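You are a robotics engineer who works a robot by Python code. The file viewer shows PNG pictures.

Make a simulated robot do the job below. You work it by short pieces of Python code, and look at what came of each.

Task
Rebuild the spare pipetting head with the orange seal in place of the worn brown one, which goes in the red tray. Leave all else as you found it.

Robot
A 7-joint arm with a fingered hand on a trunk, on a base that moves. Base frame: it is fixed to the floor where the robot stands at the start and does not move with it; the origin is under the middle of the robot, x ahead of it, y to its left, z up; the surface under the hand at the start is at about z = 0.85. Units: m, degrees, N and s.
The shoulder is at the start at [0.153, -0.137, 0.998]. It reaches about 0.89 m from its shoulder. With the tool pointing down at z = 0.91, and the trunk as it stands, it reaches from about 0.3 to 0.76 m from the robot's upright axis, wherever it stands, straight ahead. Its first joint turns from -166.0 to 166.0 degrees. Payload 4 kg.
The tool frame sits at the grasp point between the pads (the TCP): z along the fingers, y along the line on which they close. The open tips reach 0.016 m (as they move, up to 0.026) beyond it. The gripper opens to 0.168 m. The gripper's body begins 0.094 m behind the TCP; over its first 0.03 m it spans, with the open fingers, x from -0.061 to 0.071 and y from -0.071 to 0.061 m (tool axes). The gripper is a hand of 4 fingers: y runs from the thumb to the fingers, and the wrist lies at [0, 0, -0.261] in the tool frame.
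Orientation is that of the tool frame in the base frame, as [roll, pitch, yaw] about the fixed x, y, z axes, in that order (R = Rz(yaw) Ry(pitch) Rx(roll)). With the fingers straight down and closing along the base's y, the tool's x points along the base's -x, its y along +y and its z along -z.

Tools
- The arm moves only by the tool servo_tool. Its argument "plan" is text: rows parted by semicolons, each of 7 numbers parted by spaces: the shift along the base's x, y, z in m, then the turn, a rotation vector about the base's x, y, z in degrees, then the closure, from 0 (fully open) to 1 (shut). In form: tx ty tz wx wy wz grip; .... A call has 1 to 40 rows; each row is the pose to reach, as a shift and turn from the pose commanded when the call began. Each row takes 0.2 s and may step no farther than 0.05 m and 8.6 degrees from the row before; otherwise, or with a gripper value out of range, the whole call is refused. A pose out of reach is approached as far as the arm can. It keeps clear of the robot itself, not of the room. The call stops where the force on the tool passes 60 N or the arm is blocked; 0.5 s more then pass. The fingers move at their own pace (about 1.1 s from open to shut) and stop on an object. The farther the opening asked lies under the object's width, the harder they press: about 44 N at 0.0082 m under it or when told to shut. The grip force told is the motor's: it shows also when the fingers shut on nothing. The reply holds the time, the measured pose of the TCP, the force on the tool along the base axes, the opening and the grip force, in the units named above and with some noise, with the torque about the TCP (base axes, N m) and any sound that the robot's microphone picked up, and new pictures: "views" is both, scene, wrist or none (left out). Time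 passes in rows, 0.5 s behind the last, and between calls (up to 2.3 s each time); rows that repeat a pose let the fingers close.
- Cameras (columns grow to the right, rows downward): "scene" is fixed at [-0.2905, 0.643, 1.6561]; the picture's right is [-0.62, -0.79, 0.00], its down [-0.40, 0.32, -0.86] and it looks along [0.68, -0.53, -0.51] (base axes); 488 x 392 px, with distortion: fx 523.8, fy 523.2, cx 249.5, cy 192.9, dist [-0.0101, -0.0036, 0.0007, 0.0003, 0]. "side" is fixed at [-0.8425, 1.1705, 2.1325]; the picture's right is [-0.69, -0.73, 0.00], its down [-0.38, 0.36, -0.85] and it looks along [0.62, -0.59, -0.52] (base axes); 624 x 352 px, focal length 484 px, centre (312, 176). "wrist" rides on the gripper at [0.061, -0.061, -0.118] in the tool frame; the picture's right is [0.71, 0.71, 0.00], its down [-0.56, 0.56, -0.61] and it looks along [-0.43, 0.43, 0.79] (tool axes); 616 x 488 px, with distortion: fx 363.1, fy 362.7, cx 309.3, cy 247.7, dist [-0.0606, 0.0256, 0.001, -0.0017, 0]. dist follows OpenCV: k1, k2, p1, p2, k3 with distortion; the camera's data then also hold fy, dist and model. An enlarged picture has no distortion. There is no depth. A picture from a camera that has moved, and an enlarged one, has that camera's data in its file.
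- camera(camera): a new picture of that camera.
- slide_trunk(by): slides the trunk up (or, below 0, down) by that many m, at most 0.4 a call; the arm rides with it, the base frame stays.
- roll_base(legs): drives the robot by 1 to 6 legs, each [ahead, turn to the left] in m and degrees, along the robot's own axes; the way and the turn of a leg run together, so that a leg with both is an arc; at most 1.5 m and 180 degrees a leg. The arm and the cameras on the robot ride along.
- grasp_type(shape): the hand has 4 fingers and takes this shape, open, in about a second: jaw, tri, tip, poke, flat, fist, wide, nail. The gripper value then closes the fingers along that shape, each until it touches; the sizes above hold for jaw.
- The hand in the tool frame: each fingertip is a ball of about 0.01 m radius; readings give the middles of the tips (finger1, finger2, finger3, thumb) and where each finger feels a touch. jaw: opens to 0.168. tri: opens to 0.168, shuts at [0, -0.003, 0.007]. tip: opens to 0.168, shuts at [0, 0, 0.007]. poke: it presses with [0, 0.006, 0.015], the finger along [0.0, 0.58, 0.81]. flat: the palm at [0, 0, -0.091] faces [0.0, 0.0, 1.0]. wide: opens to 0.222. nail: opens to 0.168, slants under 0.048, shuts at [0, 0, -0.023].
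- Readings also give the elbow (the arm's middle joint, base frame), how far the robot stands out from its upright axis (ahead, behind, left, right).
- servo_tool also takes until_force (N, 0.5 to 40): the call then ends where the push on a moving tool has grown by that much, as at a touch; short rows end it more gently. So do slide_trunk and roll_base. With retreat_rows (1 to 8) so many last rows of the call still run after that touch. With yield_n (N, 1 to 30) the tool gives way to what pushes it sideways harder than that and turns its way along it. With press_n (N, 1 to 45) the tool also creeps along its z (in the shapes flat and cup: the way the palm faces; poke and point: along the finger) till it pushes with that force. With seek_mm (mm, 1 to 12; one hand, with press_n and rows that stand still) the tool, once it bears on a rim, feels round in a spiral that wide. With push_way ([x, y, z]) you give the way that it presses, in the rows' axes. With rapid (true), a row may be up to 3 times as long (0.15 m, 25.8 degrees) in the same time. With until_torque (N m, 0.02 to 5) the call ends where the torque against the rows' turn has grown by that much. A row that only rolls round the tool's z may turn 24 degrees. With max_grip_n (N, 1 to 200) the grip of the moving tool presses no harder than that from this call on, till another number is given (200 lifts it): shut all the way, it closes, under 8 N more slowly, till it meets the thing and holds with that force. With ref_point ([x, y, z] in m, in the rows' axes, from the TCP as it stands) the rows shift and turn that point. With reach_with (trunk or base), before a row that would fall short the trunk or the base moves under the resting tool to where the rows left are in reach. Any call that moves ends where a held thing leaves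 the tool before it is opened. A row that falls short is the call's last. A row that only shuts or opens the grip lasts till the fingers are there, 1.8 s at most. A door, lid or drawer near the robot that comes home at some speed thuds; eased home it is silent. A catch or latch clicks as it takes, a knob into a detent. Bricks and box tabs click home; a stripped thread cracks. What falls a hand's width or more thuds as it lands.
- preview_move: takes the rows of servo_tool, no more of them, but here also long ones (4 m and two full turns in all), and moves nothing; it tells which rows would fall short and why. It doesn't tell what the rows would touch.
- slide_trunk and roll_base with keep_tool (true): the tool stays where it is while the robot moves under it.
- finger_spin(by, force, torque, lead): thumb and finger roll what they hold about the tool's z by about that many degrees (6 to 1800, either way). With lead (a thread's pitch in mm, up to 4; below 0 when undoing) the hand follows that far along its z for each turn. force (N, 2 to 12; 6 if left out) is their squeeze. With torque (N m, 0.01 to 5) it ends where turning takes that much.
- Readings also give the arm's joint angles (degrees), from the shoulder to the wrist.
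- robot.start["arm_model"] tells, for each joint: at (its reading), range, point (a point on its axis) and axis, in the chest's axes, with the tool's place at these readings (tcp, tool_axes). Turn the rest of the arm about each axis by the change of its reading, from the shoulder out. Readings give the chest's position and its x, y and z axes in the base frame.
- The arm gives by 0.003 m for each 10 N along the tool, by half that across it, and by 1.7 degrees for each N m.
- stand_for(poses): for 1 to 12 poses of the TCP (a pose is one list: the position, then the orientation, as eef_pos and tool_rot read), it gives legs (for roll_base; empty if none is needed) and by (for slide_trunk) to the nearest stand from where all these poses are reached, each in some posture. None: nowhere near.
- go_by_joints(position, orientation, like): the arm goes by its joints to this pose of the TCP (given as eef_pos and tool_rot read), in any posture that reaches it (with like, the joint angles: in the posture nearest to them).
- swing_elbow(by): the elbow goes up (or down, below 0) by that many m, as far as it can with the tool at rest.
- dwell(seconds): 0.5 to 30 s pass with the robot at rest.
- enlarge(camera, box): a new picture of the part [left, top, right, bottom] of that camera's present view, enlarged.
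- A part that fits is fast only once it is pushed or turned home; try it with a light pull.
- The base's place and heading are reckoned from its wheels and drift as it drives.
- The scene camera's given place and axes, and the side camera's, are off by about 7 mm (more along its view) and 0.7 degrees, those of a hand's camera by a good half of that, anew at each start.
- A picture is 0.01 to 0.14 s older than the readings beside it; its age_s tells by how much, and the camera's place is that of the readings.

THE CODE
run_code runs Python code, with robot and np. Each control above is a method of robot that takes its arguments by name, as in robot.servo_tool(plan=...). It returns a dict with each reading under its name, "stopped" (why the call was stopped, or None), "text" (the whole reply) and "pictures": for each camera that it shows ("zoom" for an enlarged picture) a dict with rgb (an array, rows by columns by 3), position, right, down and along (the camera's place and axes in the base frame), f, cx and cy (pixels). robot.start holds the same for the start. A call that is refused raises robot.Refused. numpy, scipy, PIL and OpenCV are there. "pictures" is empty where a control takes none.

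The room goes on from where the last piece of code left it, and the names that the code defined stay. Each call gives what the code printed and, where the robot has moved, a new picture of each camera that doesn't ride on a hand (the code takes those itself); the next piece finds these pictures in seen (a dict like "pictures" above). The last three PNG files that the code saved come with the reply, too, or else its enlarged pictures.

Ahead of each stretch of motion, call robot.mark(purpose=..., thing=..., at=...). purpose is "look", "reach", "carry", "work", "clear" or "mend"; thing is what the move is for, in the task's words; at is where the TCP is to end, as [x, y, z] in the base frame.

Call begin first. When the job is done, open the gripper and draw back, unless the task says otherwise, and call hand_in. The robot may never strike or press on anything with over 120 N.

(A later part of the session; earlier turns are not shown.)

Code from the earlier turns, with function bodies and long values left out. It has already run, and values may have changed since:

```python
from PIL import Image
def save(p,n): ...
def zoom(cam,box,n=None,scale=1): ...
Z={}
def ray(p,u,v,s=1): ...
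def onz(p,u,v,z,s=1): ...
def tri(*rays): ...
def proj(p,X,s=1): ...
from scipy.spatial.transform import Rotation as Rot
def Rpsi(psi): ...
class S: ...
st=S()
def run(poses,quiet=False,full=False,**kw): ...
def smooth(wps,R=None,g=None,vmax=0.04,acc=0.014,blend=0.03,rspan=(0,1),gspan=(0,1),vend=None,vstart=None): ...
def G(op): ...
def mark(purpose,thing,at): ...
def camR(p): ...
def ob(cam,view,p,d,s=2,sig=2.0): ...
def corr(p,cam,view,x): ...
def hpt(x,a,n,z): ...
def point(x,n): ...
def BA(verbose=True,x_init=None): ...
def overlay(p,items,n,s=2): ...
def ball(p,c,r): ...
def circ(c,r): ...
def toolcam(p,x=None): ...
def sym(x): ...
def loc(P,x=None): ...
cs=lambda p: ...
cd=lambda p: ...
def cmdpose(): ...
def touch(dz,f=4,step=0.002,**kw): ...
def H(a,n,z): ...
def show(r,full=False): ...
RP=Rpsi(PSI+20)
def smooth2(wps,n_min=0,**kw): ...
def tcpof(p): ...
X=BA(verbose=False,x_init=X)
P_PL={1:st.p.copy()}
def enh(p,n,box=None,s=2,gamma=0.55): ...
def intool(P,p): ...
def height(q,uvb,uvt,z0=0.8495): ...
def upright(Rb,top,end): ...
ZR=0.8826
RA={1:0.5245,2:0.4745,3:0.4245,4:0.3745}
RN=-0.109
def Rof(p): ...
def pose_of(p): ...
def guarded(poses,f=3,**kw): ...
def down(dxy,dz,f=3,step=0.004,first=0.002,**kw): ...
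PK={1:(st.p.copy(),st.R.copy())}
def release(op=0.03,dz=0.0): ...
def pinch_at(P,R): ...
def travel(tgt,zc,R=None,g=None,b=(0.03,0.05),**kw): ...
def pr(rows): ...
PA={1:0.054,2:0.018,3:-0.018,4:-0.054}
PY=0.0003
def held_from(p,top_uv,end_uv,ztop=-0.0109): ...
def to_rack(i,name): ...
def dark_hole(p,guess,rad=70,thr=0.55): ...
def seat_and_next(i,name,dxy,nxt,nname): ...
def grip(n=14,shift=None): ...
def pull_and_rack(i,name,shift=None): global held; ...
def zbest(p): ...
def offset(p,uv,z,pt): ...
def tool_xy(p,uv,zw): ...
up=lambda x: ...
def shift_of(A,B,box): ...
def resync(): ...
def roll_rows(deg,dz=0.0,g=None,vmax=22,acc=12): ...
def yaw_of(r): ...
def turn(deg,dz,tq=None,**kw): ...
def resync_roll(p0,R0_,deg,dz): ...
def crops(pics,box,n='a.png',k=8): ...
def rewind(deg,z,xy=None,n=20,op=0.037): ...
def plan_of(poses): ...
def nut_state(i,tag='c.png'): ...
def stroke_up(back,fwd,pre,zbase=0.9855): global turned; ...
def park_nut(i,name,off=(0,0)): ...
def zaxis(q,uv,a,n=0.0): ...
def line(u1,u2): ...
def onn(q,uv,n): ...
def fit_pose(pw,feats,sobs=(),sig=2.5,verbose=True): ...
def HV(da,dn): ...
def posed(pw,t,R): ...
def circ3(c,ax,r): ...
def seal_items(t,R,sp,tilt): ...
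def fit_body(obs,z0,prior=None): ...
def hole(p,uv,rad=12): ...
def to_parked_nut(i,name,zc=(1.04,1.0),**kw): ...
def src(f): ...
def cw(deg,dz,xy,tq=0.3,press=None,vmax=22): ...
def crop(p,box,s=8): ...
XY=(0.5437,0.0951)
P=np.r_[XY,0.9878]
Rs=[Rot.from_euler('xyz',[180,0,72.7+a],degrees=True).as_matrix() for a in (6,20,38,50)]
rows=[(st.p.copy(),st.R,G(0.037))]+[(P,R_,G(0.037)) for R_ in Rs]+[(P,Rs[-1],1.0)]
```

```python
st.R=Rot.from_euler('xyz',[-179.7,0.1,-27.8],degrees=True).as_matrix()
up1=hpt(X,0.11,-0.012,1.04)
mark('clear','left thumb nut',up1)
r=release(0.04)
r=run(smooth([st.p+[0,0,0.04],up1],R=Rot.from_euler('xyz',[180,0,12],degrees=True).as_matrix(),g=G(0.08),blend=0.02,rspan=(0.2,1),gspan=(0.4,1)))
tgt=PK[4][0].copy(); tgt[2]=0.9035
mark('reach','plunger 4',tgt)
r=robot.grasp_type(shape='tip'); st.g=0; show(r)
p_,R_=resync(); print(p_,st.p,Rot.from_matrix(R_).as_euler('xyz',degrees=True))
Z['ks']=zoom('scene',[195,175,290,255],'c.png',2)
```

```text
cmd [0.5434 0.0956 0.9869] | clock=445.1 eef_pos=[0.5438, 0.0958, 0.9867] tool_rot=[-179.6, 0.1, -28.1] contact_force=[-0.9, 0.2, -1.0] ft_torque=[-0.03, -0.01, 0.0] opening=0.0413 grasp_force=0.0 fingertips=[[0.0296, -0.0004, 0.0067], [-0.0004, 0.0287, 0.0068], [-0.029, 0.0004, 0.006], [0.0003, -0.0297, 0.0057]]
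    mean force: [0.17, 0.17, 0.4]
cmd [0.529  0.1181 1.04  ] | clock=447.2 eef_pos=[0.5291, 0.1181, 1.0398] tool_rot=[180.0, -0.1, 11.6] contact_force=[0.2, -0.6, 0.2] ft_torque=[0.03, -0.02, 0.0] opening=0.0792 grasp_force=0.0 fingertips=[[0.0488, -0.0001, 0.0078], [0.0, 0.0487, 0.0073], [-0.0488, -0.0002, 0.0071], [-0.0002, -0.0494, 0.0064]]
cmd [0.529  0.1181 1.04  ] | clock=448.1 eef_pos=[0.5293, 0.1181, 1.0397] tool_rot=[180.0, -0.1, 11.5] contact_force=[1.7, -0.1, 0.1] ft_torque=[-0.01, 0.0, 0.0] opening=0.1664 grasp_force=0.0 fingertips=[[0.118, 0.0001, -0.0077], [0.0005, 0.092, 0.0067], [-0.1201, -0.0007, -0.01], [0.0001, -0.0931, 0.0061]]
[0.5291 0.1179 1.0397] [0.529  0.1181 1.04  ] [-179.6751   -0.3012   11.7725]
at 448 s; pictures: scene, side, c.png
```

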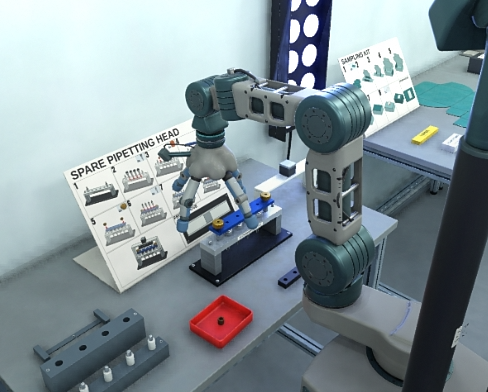

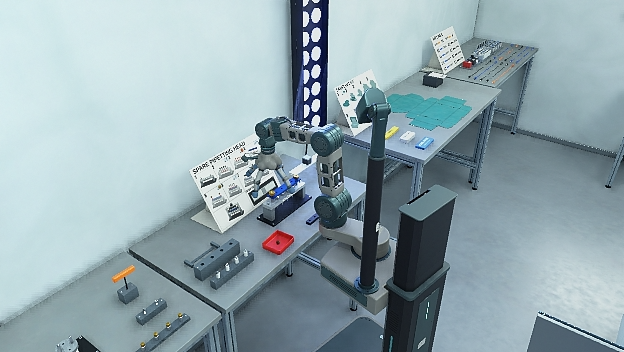

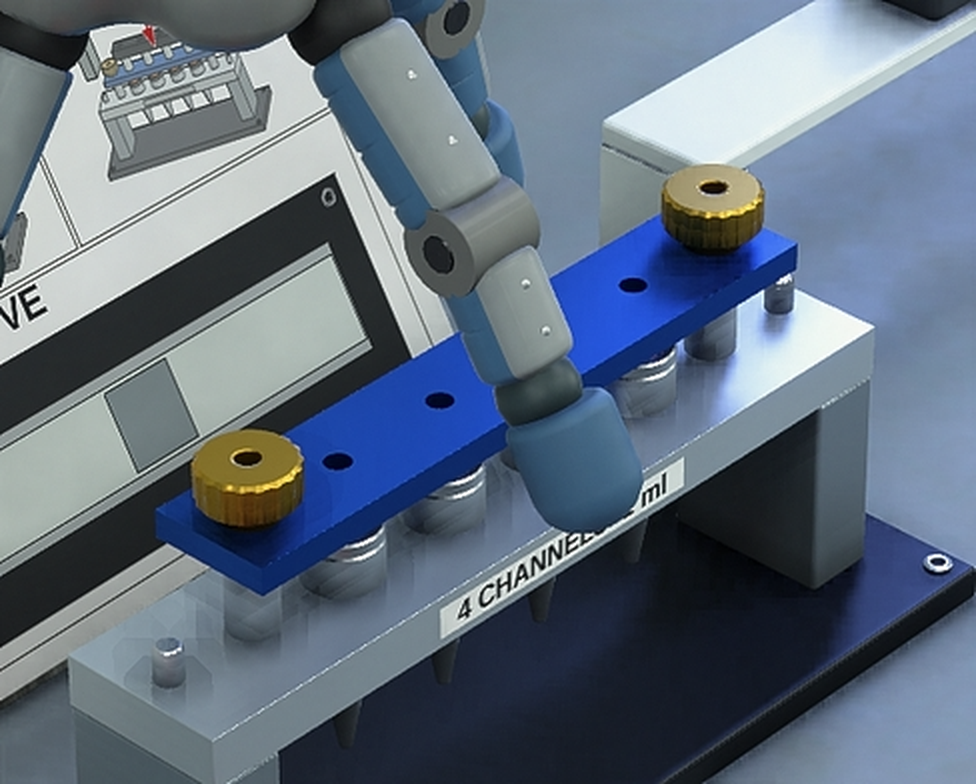

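```python
st.R=Rot.from_euler('xyz',[180,-0.1,11.65],degrees=True).as_matrix()
rows=smooth([np.r_[tgt[:2],1.0],tgt],R=RP,g=G(0.032),blend=0.05,rspan=(0,0.78),gspan=(0,0.5),vend=0.006)
print(len(rows),robot.preview_move(plan=plan_of(rows))['text'][:40])
r=run(rows)
Z['k']=zoom('wrist',[200,120,420,300],'a.png',2); print(loc(tcpof(Z['k'])),loc(st.p))
```

```text
21 every row is in reach
fingertips at the 
cmd [0.3858 0.363  0.9035] | clock=453.0 eef_pos=[0.3869, 0.3638, 0.9049] tool_rot=[179.9, 0.0, 120.1] contact_force=[0.0, -0.9, -0.2] ft_torque=[-0.03, -0.01, 0.01] opening=0.0321 grasp_force=0.2 fingertips=[[0.1238, 0.0005, -0.0123], [0.0004, 0.0261, 0.0069], [-0.1236, -0.0005, -0.0116], [-0.0001, -0.0259, 0.0073]]
[ 0.3765 -0.1089  0.9052] [ 0.3761 -0.1102  0.9035]
at 453 s; pictures: scene, side, a.png
```

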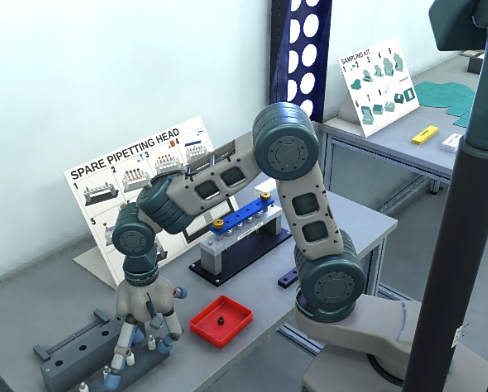

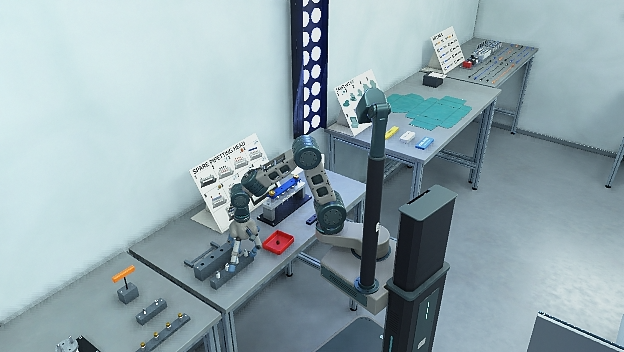

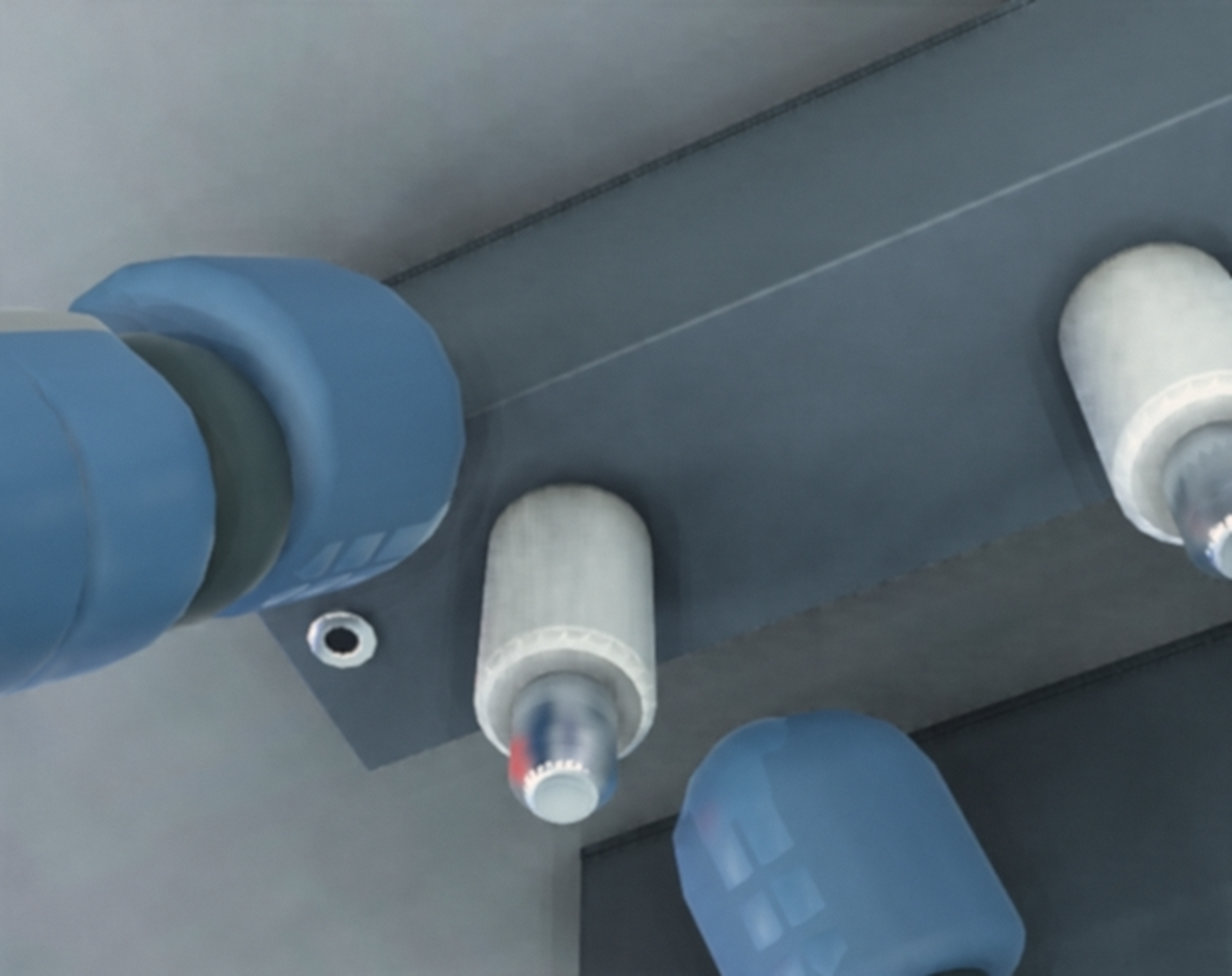

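```python
def pin_xy(p,top,base_edge,Ltop=0.0321,rk=0.007):
    """axis of an upright plunger in the tool frame from its top's centre and its foot's near edge"""
    q=toolcam(p); best=None
    for zt in np.arange(-0.016,-0.004,0.0001):
        a=onz(q,*top,zt,2); e=onz(q,*base_edge,zt+Ltop,2); d=e[:2]-q['position'][:2]; d/=np.linalg.norm(d); b=e[:2]+d*rk
        er=np.linalg.norm(a[:2]-b)
        if best is None or er<best[0]: best=(er,zt,a[:2],b)
    return best
print(pin_xy(Z['k'],(563,799),(570,484)))
print(tool_xy(Z['k'],(563,799),ZR+0.0321), zbest(Z['k']))
q=toolcam(Z['k']); print(np.linalg.norm(onz(q,475,700,0.0005,2)-onz(q,657,700,0.0005,2)))
```

```text
(np.float64(0.00017728452947440003), np.float64(-0.010400000000000034), array([-0.0004, -0.0007]), array([-0.0005, -0.0008]))
[-0.0005 -0.0006 -0.0102] 0.9045333333333333
0.013962225977883626
at 453 s; pictures: none, as the robot has not moved
```

```python
HELD={}
def take_plunger(i,xy,ztop):
    name=f'plunger {i}'
    r=grip(14,np.array(xy)-[0.0003,PY])
    if r['grasp_force']<8: print('no grip'); return
    Z['g']=zoom('wrist',[200,120,420,300],'b.png',2)
    tp=np.mean([r['touch'][1],r['touch'][3]],0); print('pinch centre',tp)
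    HELD[i]=ztop
    tgt=pinch_at(hpt(X,PA[i],-0.0007,0.9673+0.006+ztop+0.0617),RP)
    mark('carry',name,np.r_[tgt[:2],0.9885])
    rows=smooth([np.r_[st.p[:2],1.0],np.r_[tgt[:2],1.075],tgt],R=RP,blend=[0.045,0.04],vend=0.005,vstart=0.006)
    r=run(rows)
    Z['k']=zoom('wrist',[200,120,420,300],'a.png',2); print(loc(tcpof(Z['k'])),loc(st.p),zbest(Z['k']))
    Z['ks']=zoom('scene',[195,175,290,255],'c.png',2)
take_plunger(4,(-0.00045,-0.0007),-0.0104)
```

```text
cmd [0.3853 0.3618 0.9035] | clock=454.8 eef_pos=[0.3864, 0.3615, 0.9038] tool_rot=[-180.0, 0.0, 120.1] contact_force=[-1.2, 0.0, 0.7] ft_torque=[-0.02, 0.01, 0.0] opening=0.0098 grasp_force=14.0 fingertips=[[0.1118, 0.0002, -0.0029], [0.0004, 0.0137, 0.0054], [-0.1125, 0.0003, -0.0029], [0.0002, -0.0123, 0.0063]] touch=[None, [0.0015, 0.008, 0.0061], None, [0.0005, -0.006, 0.0071]]
pinch centre [0.001  0.001  0.0066]
cmd [ 0.5687 -0.0418  1.0246] | clock=459.6 eef_pos=[0.5691, -0.0431, 1.0248] tool_rot=[-179.8, 0.2, 120.1] contact_force=[0.1, 0.2, -0.7] ft_torque=[0.02, 0.01, 0.01] opening=0.0095 grasp_force=13.9 fingertips=[[0.0972, -0.0001, 0.0051], [0.0004, 0.0137, 0.0054], [-0.0974, 0.0002, 0.0052], [0.0002, -0.0123, 0.0063]] touch=[None, [0.0013, 0.0077, 0.006], None, [0.0009, -0.0054, 0.0073]]
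[-0.0543 -0.0001  1.0256] [-0.0544 -0.0009  1.0246] 1.0250000000000001
at 460 s; pictures: scene, side, b.png, a.png, c.png
```

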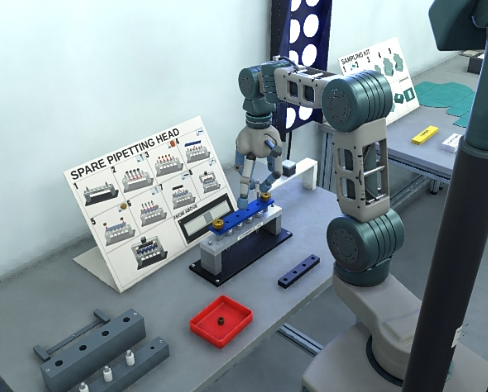

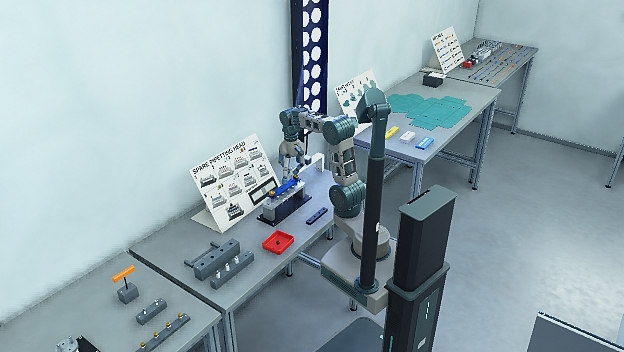

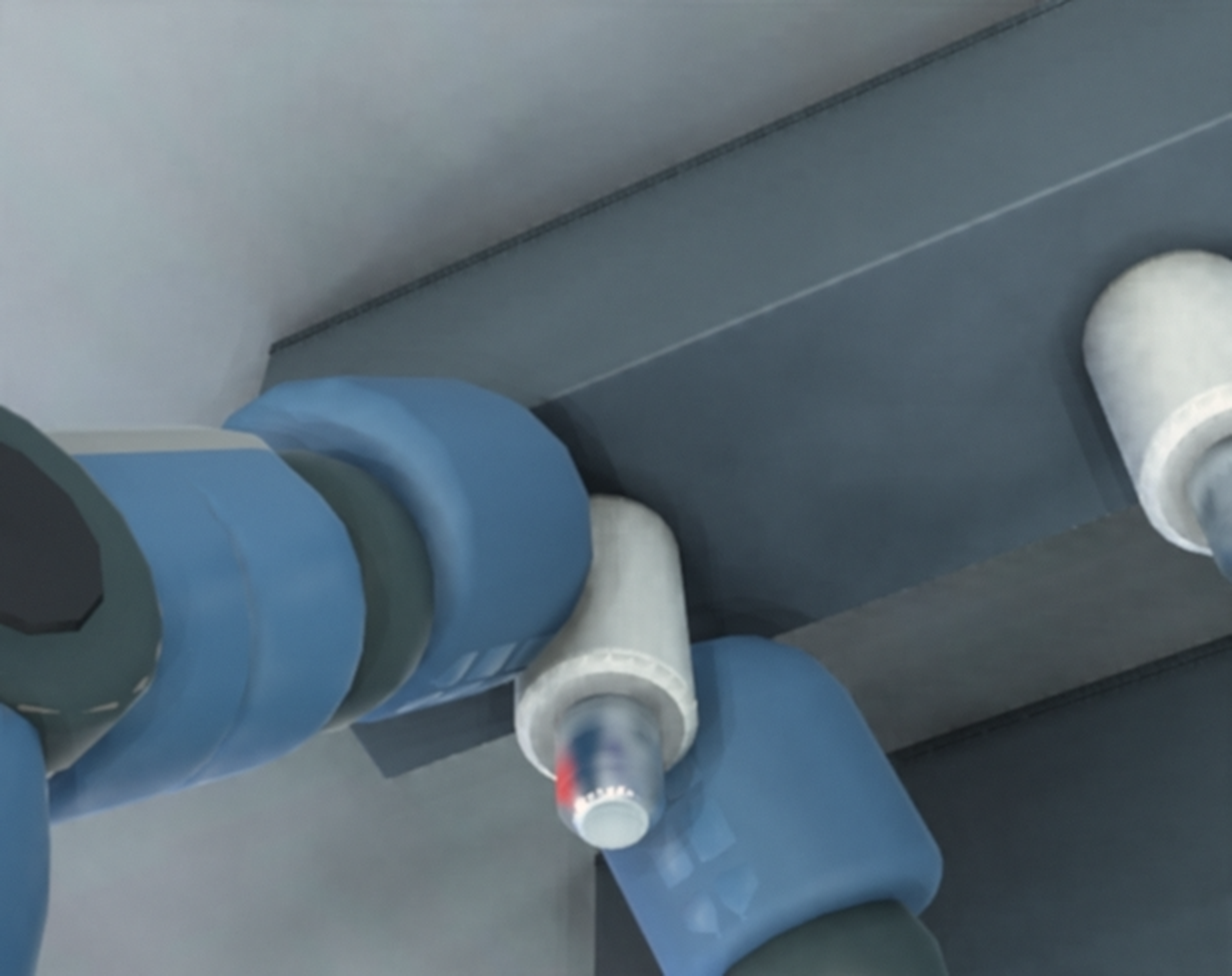

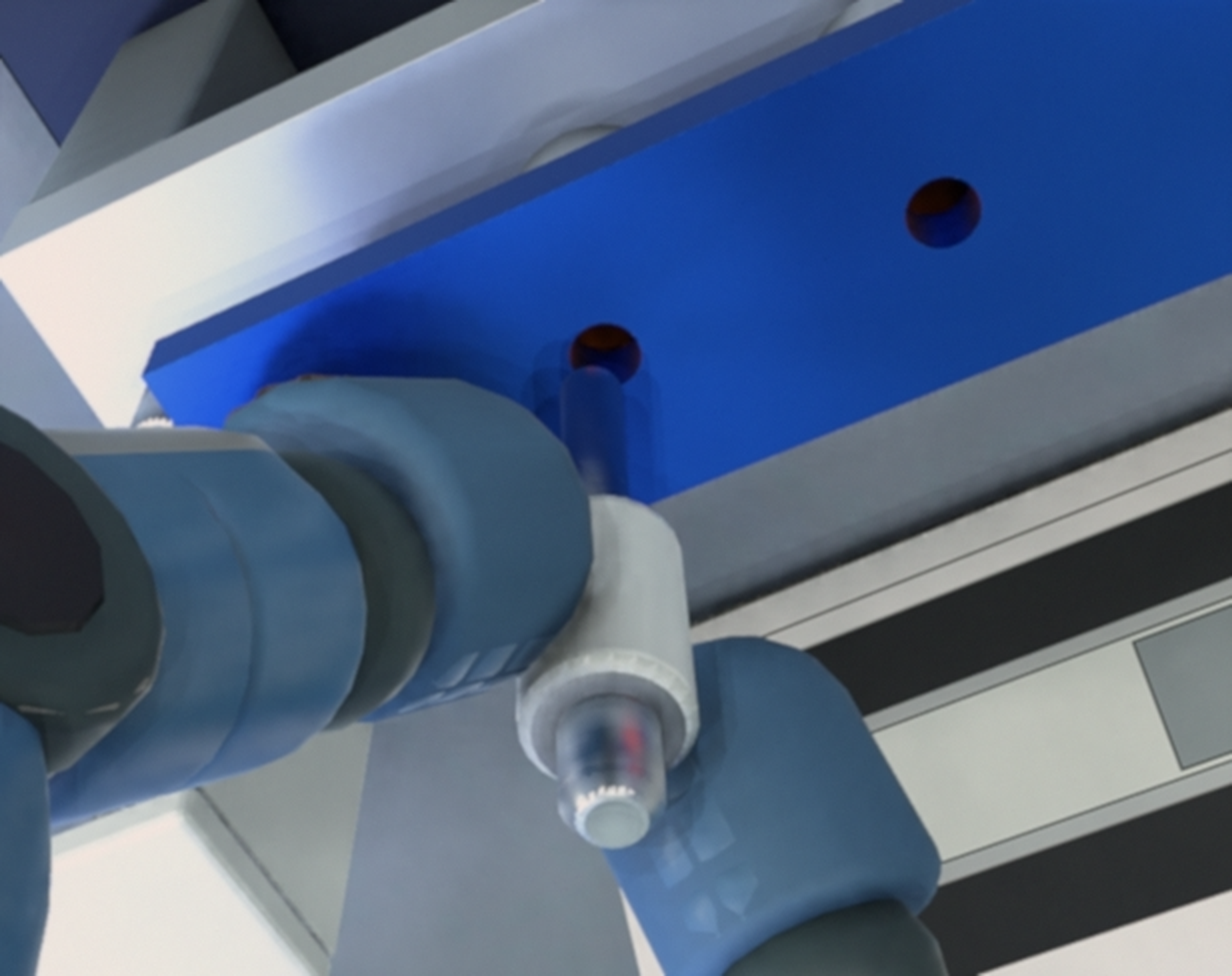

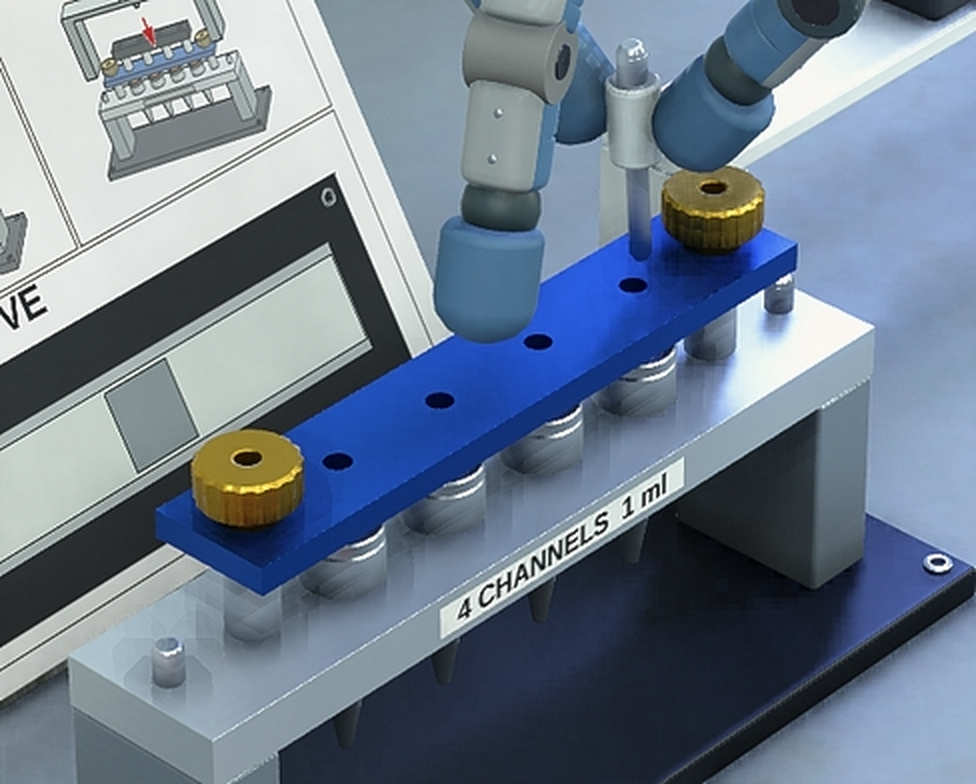

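```python
def aim(i,top,end,holeuv,stop=None,send=None):
    p=Z['k']; t,R=pose_of(p); h=held_from(p,top,end,HELD[i]); print(h)
    hl=tool_xy(p,holeuv,0.9673); print('hole (tool)',hl,'head',loc(t+R@hl),' end',loc(t+R@h['end']),'top',loc(t+R@h['top']))
    if stop is not None:
        q=toolcam(p); s=cs(Z['ks'])
        # put both cameras in the frame of the hole: shift the scene camera so that it sees the hole where the wrist does
        hw=t+R@hl; hs=onz(s,*hole(Z['ks'],SH[i]),hw[2],2); sh=hw-hs; print('scene shift',sh)
        out={}
        for k,uw,us in (('top',top,stop),('end',end,send)):
            o1=t+R@q['position']; d1=R@(onz(q,*uw,0.03,2)-q['position']); o2=s['position']+sh; d2=onz(s,*us,0.98,2)-s['position']
            A=np.c_[d1,-d2]; l=np.linalg.lstsq(A,o2-o1,rcond=None)[0]; P=o1+d1*l[0]; print(k,'tri',R.T@(P-t),'gap',np.linalg.norm(P-o2-d2*l[1]))
            out[k]=R.T@(P-t)
    return h,hl
SH={4:(633,285),3:(538,342),2:(440,401),1:(339,461)}
h,hl=aim(4,(614,822),(593,399),(605,356),(632,44),(640,250))
R_=upright(st.R,h['top'],h['end']); print(Rot.from_matrix(R_@st.R.T).as_rotvec(degrees=True))
W=Image.fromarray(np.clip(Z['k']['rgb'].astype(float)*[3,3,1.6],0,255).astype(np.uint8)).crop((262,150,342,260)).resize((640,880),Image.BICUBIC); W.save('a.png')
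crop(Z['ks'],(295,10,345,155),6).save('b.png')
```

```text
{'top': array([ 0.0007,  0.0035, -0.0104]), 'end': array([0.0011, 0.0003, 0.0483])}
hole (tool) [0.0017 0.0014 0.0577] head [-0.0529 -0.0001  0.9677]  end [-0.0538 -0.0009  0.9771] top [-0.0529  0.0025  1.0358]
scene shift [0.0003 0.0014 0.    ]
top tri [ 0.0014  0.0027 -0.0115] gap 0.0008648534535510571
end tri [0.0013 0.0001 0.0478] gap 0.000774219454961729
[ 1.1559 -2.8512 -0.    ]
at 460 s; pictures: a.png, b.png
```

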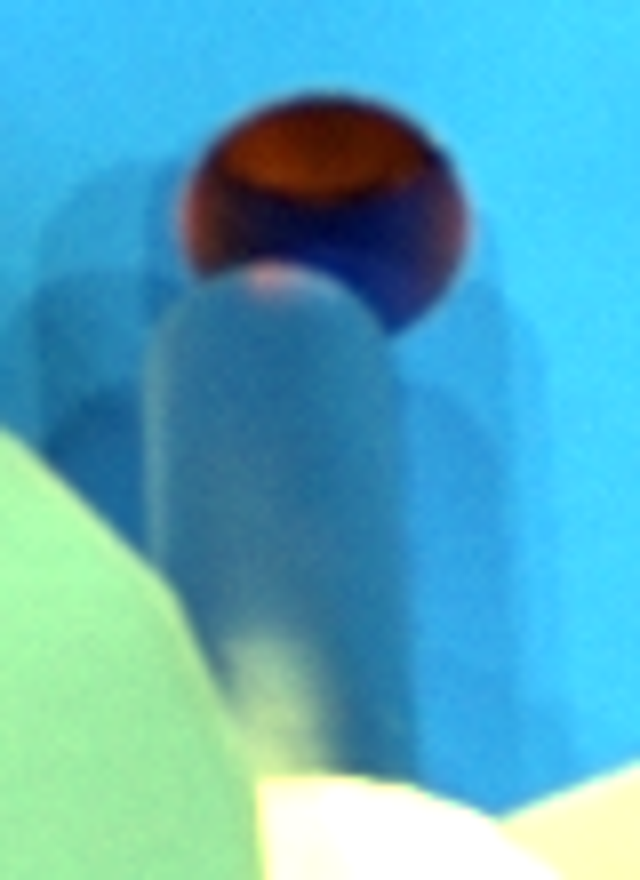

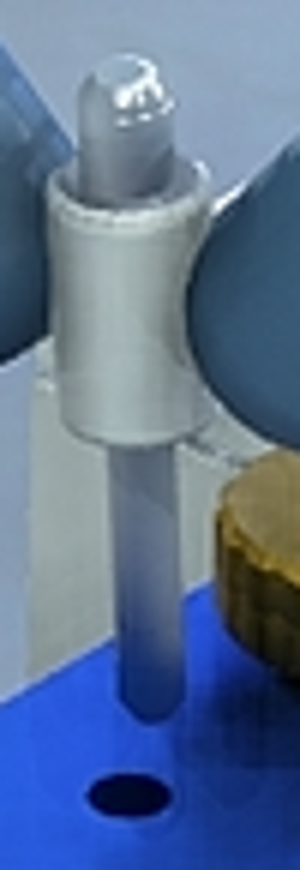

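```python
def insert(i,top,end,hl,extra=(0,0)):
    top,end=np.array(top,float),np.array(end,float)
    R_=upright(st.R,top,end)
    H_=st.p+st.R@hl                       # the hole, in commanded coordinates
    e0=st.p+st.R@end
    p1=np.r_[H_[:2]+extra,e0[2]-0.002]-R_@end
    zend=0.9994-(R_@top)[2]+(st.p[2]-zbest(Z['k']))-0.0015
    n=int(np.ceil((p1[2]-zend)/0.004))
    rows=[(p1,R_,st.g)]+[(np.r_[p1[:2],z],R_,st.g) for z in np.linspace(p1[2],zend,n+1)[1:]]
    p0=st.p.copy(); r=run(rows,quiet=True,until_force=3)
    if r['stopped']:
        B=cmdpose(); A=np.array(r['fingertips']); st.p=np.r_[p1[:2],(B.mean(0)-R_@A.mean(0))[2]]
    show(r); print('expected seat',zend+0.0015)
    Z['k2']=zoom('wrist',[200,120,420,300],'a.png',2)
    Z['ks']=zoom('scene',[195,175,290,255],'c.png',2)
insert(4,(0.001,0.0031,-0.0108),(0.0011,0.0001,0.048),hl)
```

```text
cmd [ 0.5674 -0.0418  0.9866] | clock=462.0 eef_pos=[0.567, -0.0421, 0.9863] tool_rot=[177.6, 0.2, 120.0] contact_force=[-0.1, -0.3, -0.5] ft_torque=[0.02, -0.02, -0.02] opening=0.0095 grasp_force=14.2 fingertips=[[0.0972, -0.0001, 0.0051], [0.0004, 0.0137, 0.0054], [-0.0974, 0.0002, 0.0052], [0.0002, -0.0123, 0.0063]] touch=[None, [0.0014, 0.0073, 0.0059], None, [0.0013, -0.0064, 0.007]]
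expected seat 0.9880577857033005
at 462 s; pictures: scene, side, a.png, c.png
```

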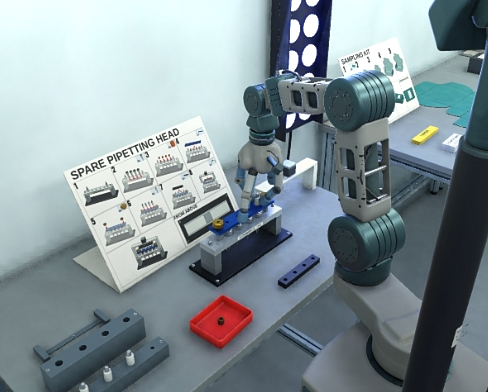

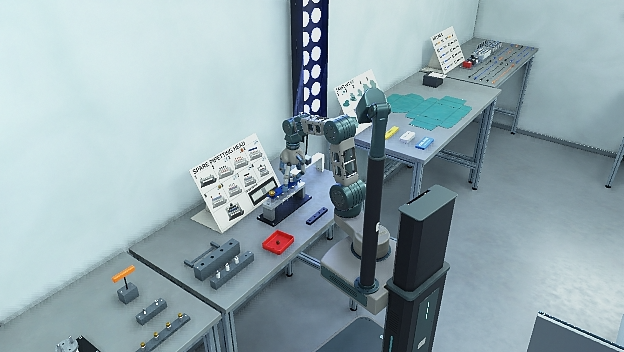

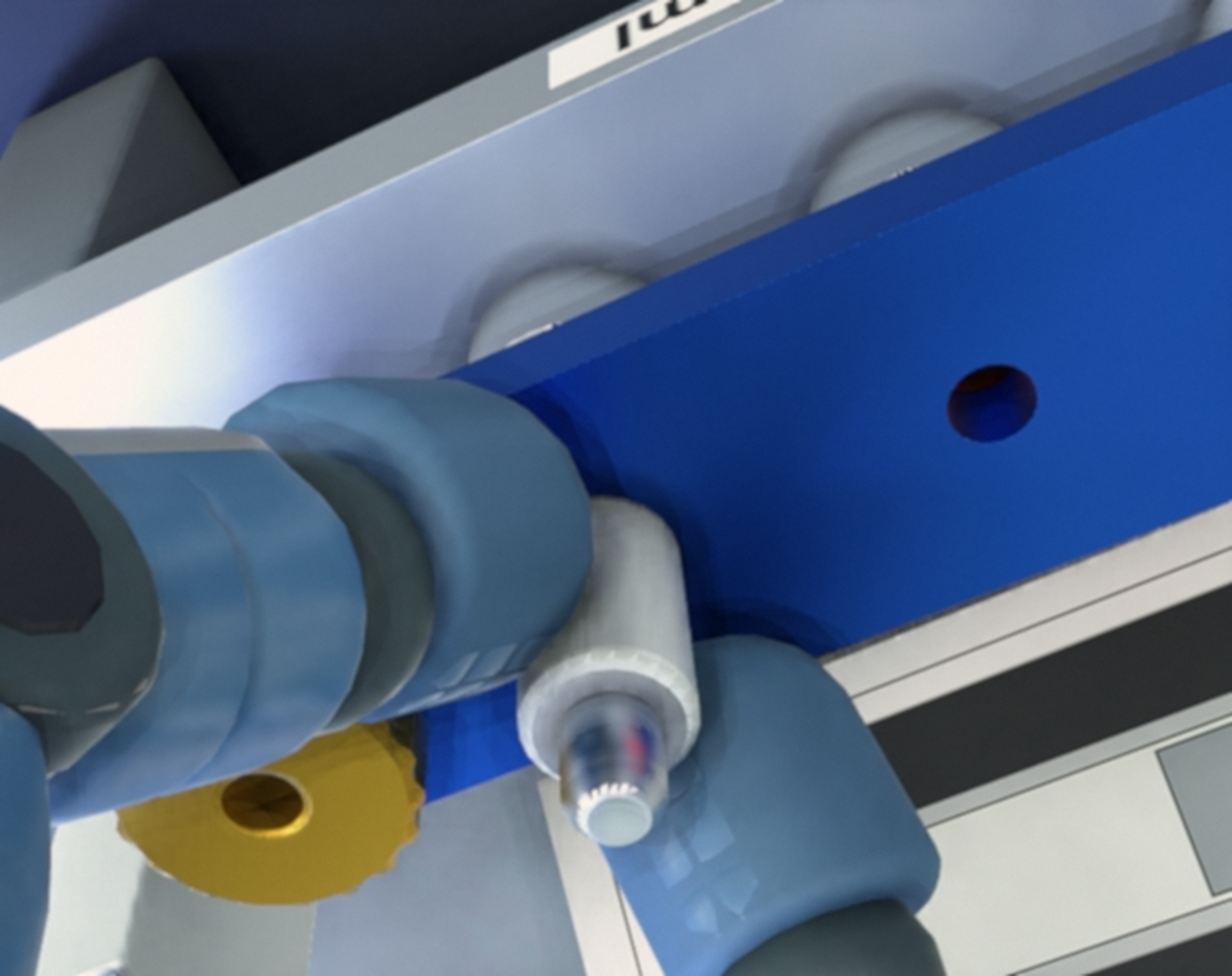

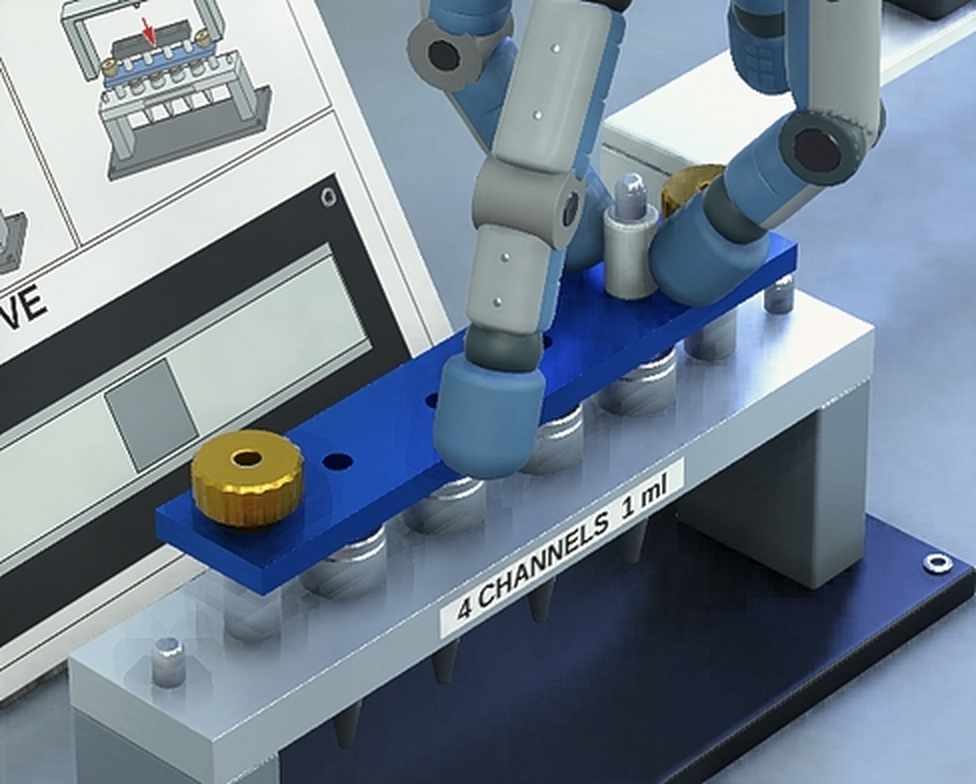

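```python
b=(285,70,345,160)
W=Image.new('RGB',(960,720)); W.paste(crop(Z['s7'],b),(0,0)); W.paste(crop(Z['ks'],b),(480,0)); W.save('b.png')
print(shift_of(Z['s7']['rgb'],Z['ks']['rgb'],(308,86,324,112)))
```

```text
(array([-1.5  ,  1.125]), 0.8582517504692078)
at 462 s; pictures: b.png
```

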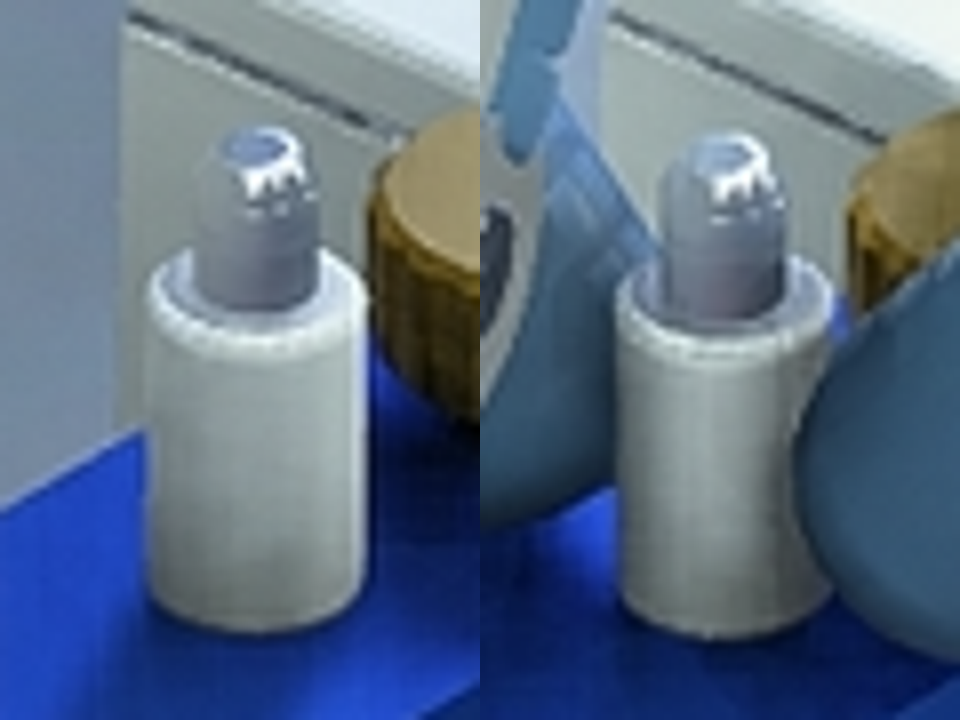

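```python
RT=st.R.copy(); PINCH=np.array([0.0007,0.0012,0.0066])
def next_plunger(prev,i,da=0.0,dn=0.0):
    mark('clear',f'plunger {prev}',st.p+[0,0,0.06]); release(0.032)
    tgt=hpt(X,RA[i]+0.001+da,-0.1107+dn,0)-RT@PINCH; tgt[2]=0.9030
    mark('reach',f'plunger {i}',tgt)
    rows=travel(tgt,(1.065,0.99),R=RT,b=(0.035,0.05),vend=0.006)
    r=run(rows)
    Z['k']=zoom('wrist',[200,120,420,300],'a.png',2); print(loc(tcpof(Z['k'])),loc(st.p),zbest(Z['k']))
next_plunger(4,3)
```

```text
cmd [ 0.5674 -0.0418  0.9866] | clock=463.3 eef_pos=[0.567, -0.0419, 0.9865] tool_rot=[177.4, 0.3, 120.1] contact_force=[0.0, 0.2, 0.4] ft_torque=[0.01, 0.03, 0.04] opening=0.0327 grasp_force=0.1 fingertips=[[0.1227, 0.0003, -0.0124], [0.0002, 0.0247, 0.0066], [-0.1236, -0.0002, -0.0111], [-0.0005, -0.0257, 0.0069]]
    mean force: [-0.03, -0.14, 0.06]
cmd [0.3757 0.4102 0.903 ] | clock=468.0 eef_pos=[0.3763, 0.4092, 0.9033] tool_rot=[177.2, 0.2, 120.0] contact_force=[-0.9, 0.1, 0.7] ft_torque=[-0.03, 0.02, 0.03] opening=0.033 grasp_force=0.0 fingertips=[[0.124, 0.0, -0.0129], [0.0002, 0.0247, 0.0066], [-0.1243, -0.0001, -0.0132], [-0.0005, -0.0257, 0.0069]]
[ 0.4227 -0.1097  0.9033] [ 0.4243 -0.1119  0.903 ] 0.9031884189366727
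at 468 s; pictures: scene, side, a.png
```

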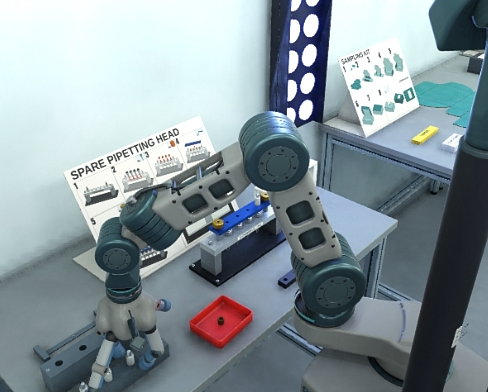

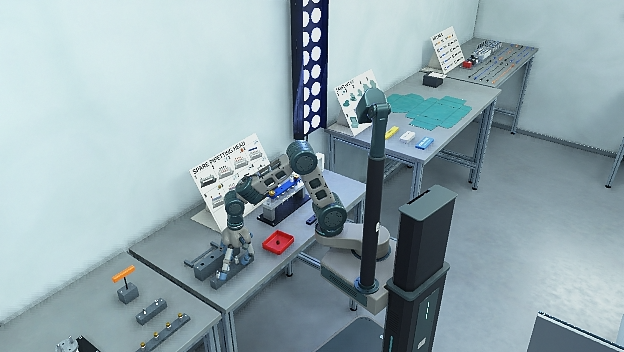

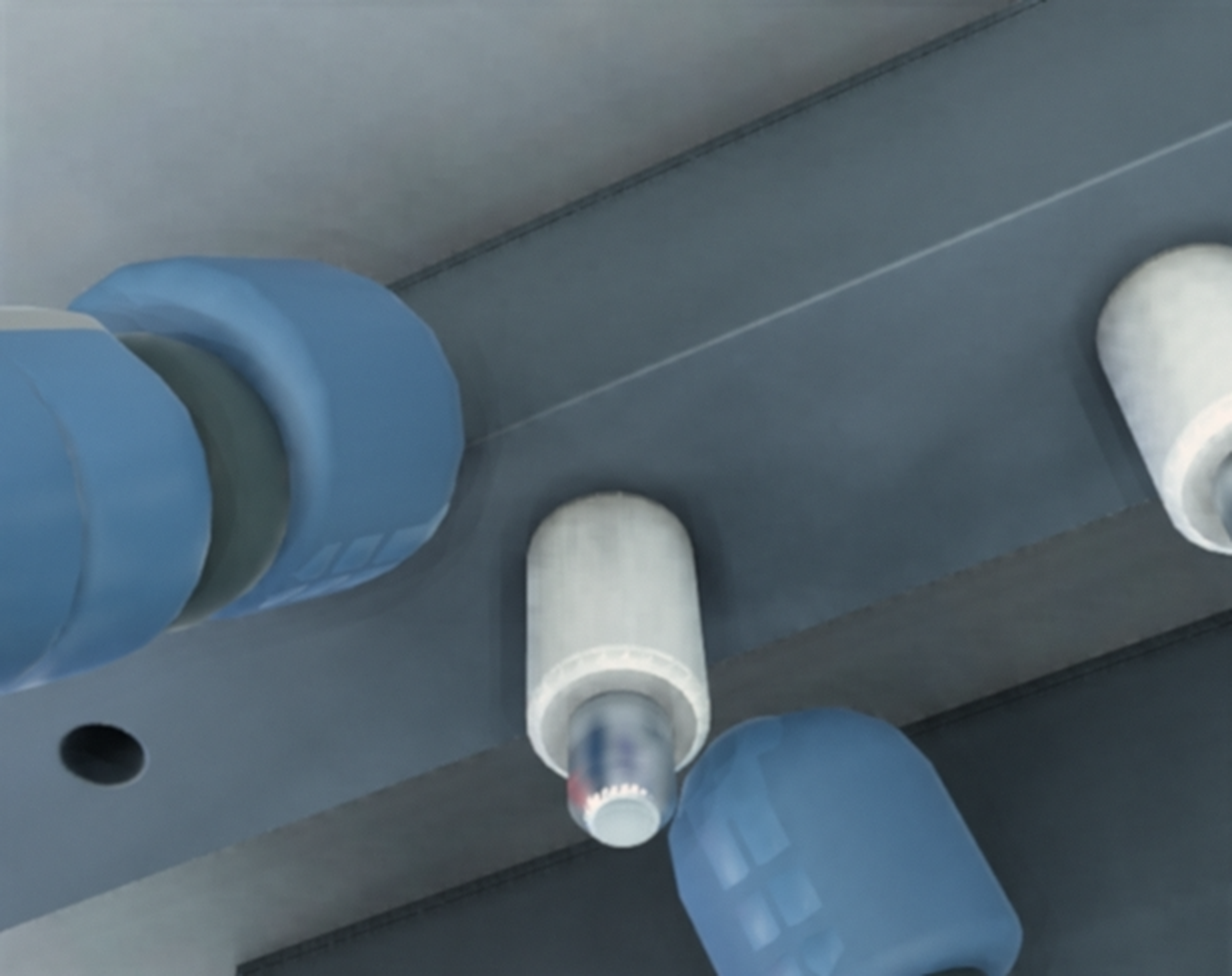

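```python
def take_plunger(i,shift,ztop,da=0.0,dn=0.0):
    name=f'plunger {i}'
    r=grip(14,shift)
    if r['grasp_force']<8: print('no grip'); return
    Z['g']=zoom('wrist',[200,120,420,300])
    tp=np.mean([r['touch'][1],r['touch'][3]],0); print('pinch centre',tp)
    HELD[i]=ztop
    tgt=hpt(X,PA[i]+da,-0.0009+dn,0.9673+0.009)-RT@np.array([0.0011,0.0001,ztop+0.0587])
    mark('carry',name,np.r_[tgt[:2],0.9875])
    rows=smooth([np.r_[st.p[:2],1.0],np.r_[tgt[:2],1.075],tgt],R=RT,blend=[0.045,0.04],vend=0.005,vstart=0.006)
    r=run(rows)
    Z['k']=zoom('wrist',[200,120,420,300],'a.png',2); print(loc(tcpof(Z['k'])),loc(st.p),zbest(Z['k']))
    Z['ks']=zoom('scene',[195,175,290,255],'c.png',2)
    Image.fromarray(np.clip(Z['k']['rgb'].astype(float)*[3,3,1.6],0,255).astype(np.uint8)).crop((262,150,342,260)).resize((640,880),Image.BICUBIC).save('b.png')
print(onz(toolcam(Z['k']),624,821,-0.011,2))
take_plunger(3,(0.0008,0.0003),-0.011)
```

```text
[ 0.0016  0.0035 -0.011 ]
cmd [0.3756 0.411  0.903 ] | clock=469.9 eef_pos=[0.3763, 0.4104, 0.9041] tool_rot=[177.2, 0.2, 120.0] contact_force=[0.3, -0.1, 0.1] ft_torque=[-0.02, 0.02, 0.03] opening=0.0114 grasp_force=14.0 fingertips=[[0.1124, -0.0001, -0.0038], [-0.0004, 0.0143, 0.0058], [-0.1127, -0.0007, -0.0038], [-0.0006, -0.0117, 0.0053]] touch=[None, [0.0012, 0.0078, 0.0052], None, [0.0012, -0.0062, 0.0052]]
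pinch centre [0.0012 0.0008 0.0052]
cmd [ 0.5606 -0.0081  1.0239] | clock=474.7 eef_pos=[0.5621, -0.0101, 1.024] tool_rot=[177.3, 0.2, 120.0] contact_force=[-0.5, 0.5, -0.2] ft_torque=[-0.01, 0.01, 0.02] opening=0.0113 grasp_force=14.4 fingertips=[[0.0983, -0.0001, 0.005], [-0.0004, 0.0143, 0.0058], [-0.0979, -0.0003, 0.0049], [-0.0006, -0.0117, 0.0053]] touch=[None, [0.0006, 0.0072, 0.0041], None, [0.0005, -0.0052, 0.0055]]
[-0.0209 -0.0012  1.0271] [-0.0198 -0.0029  1.0239] 1.024999999481239
at 475 s; pictures: scene, side, a.png, c.png, b.png
```

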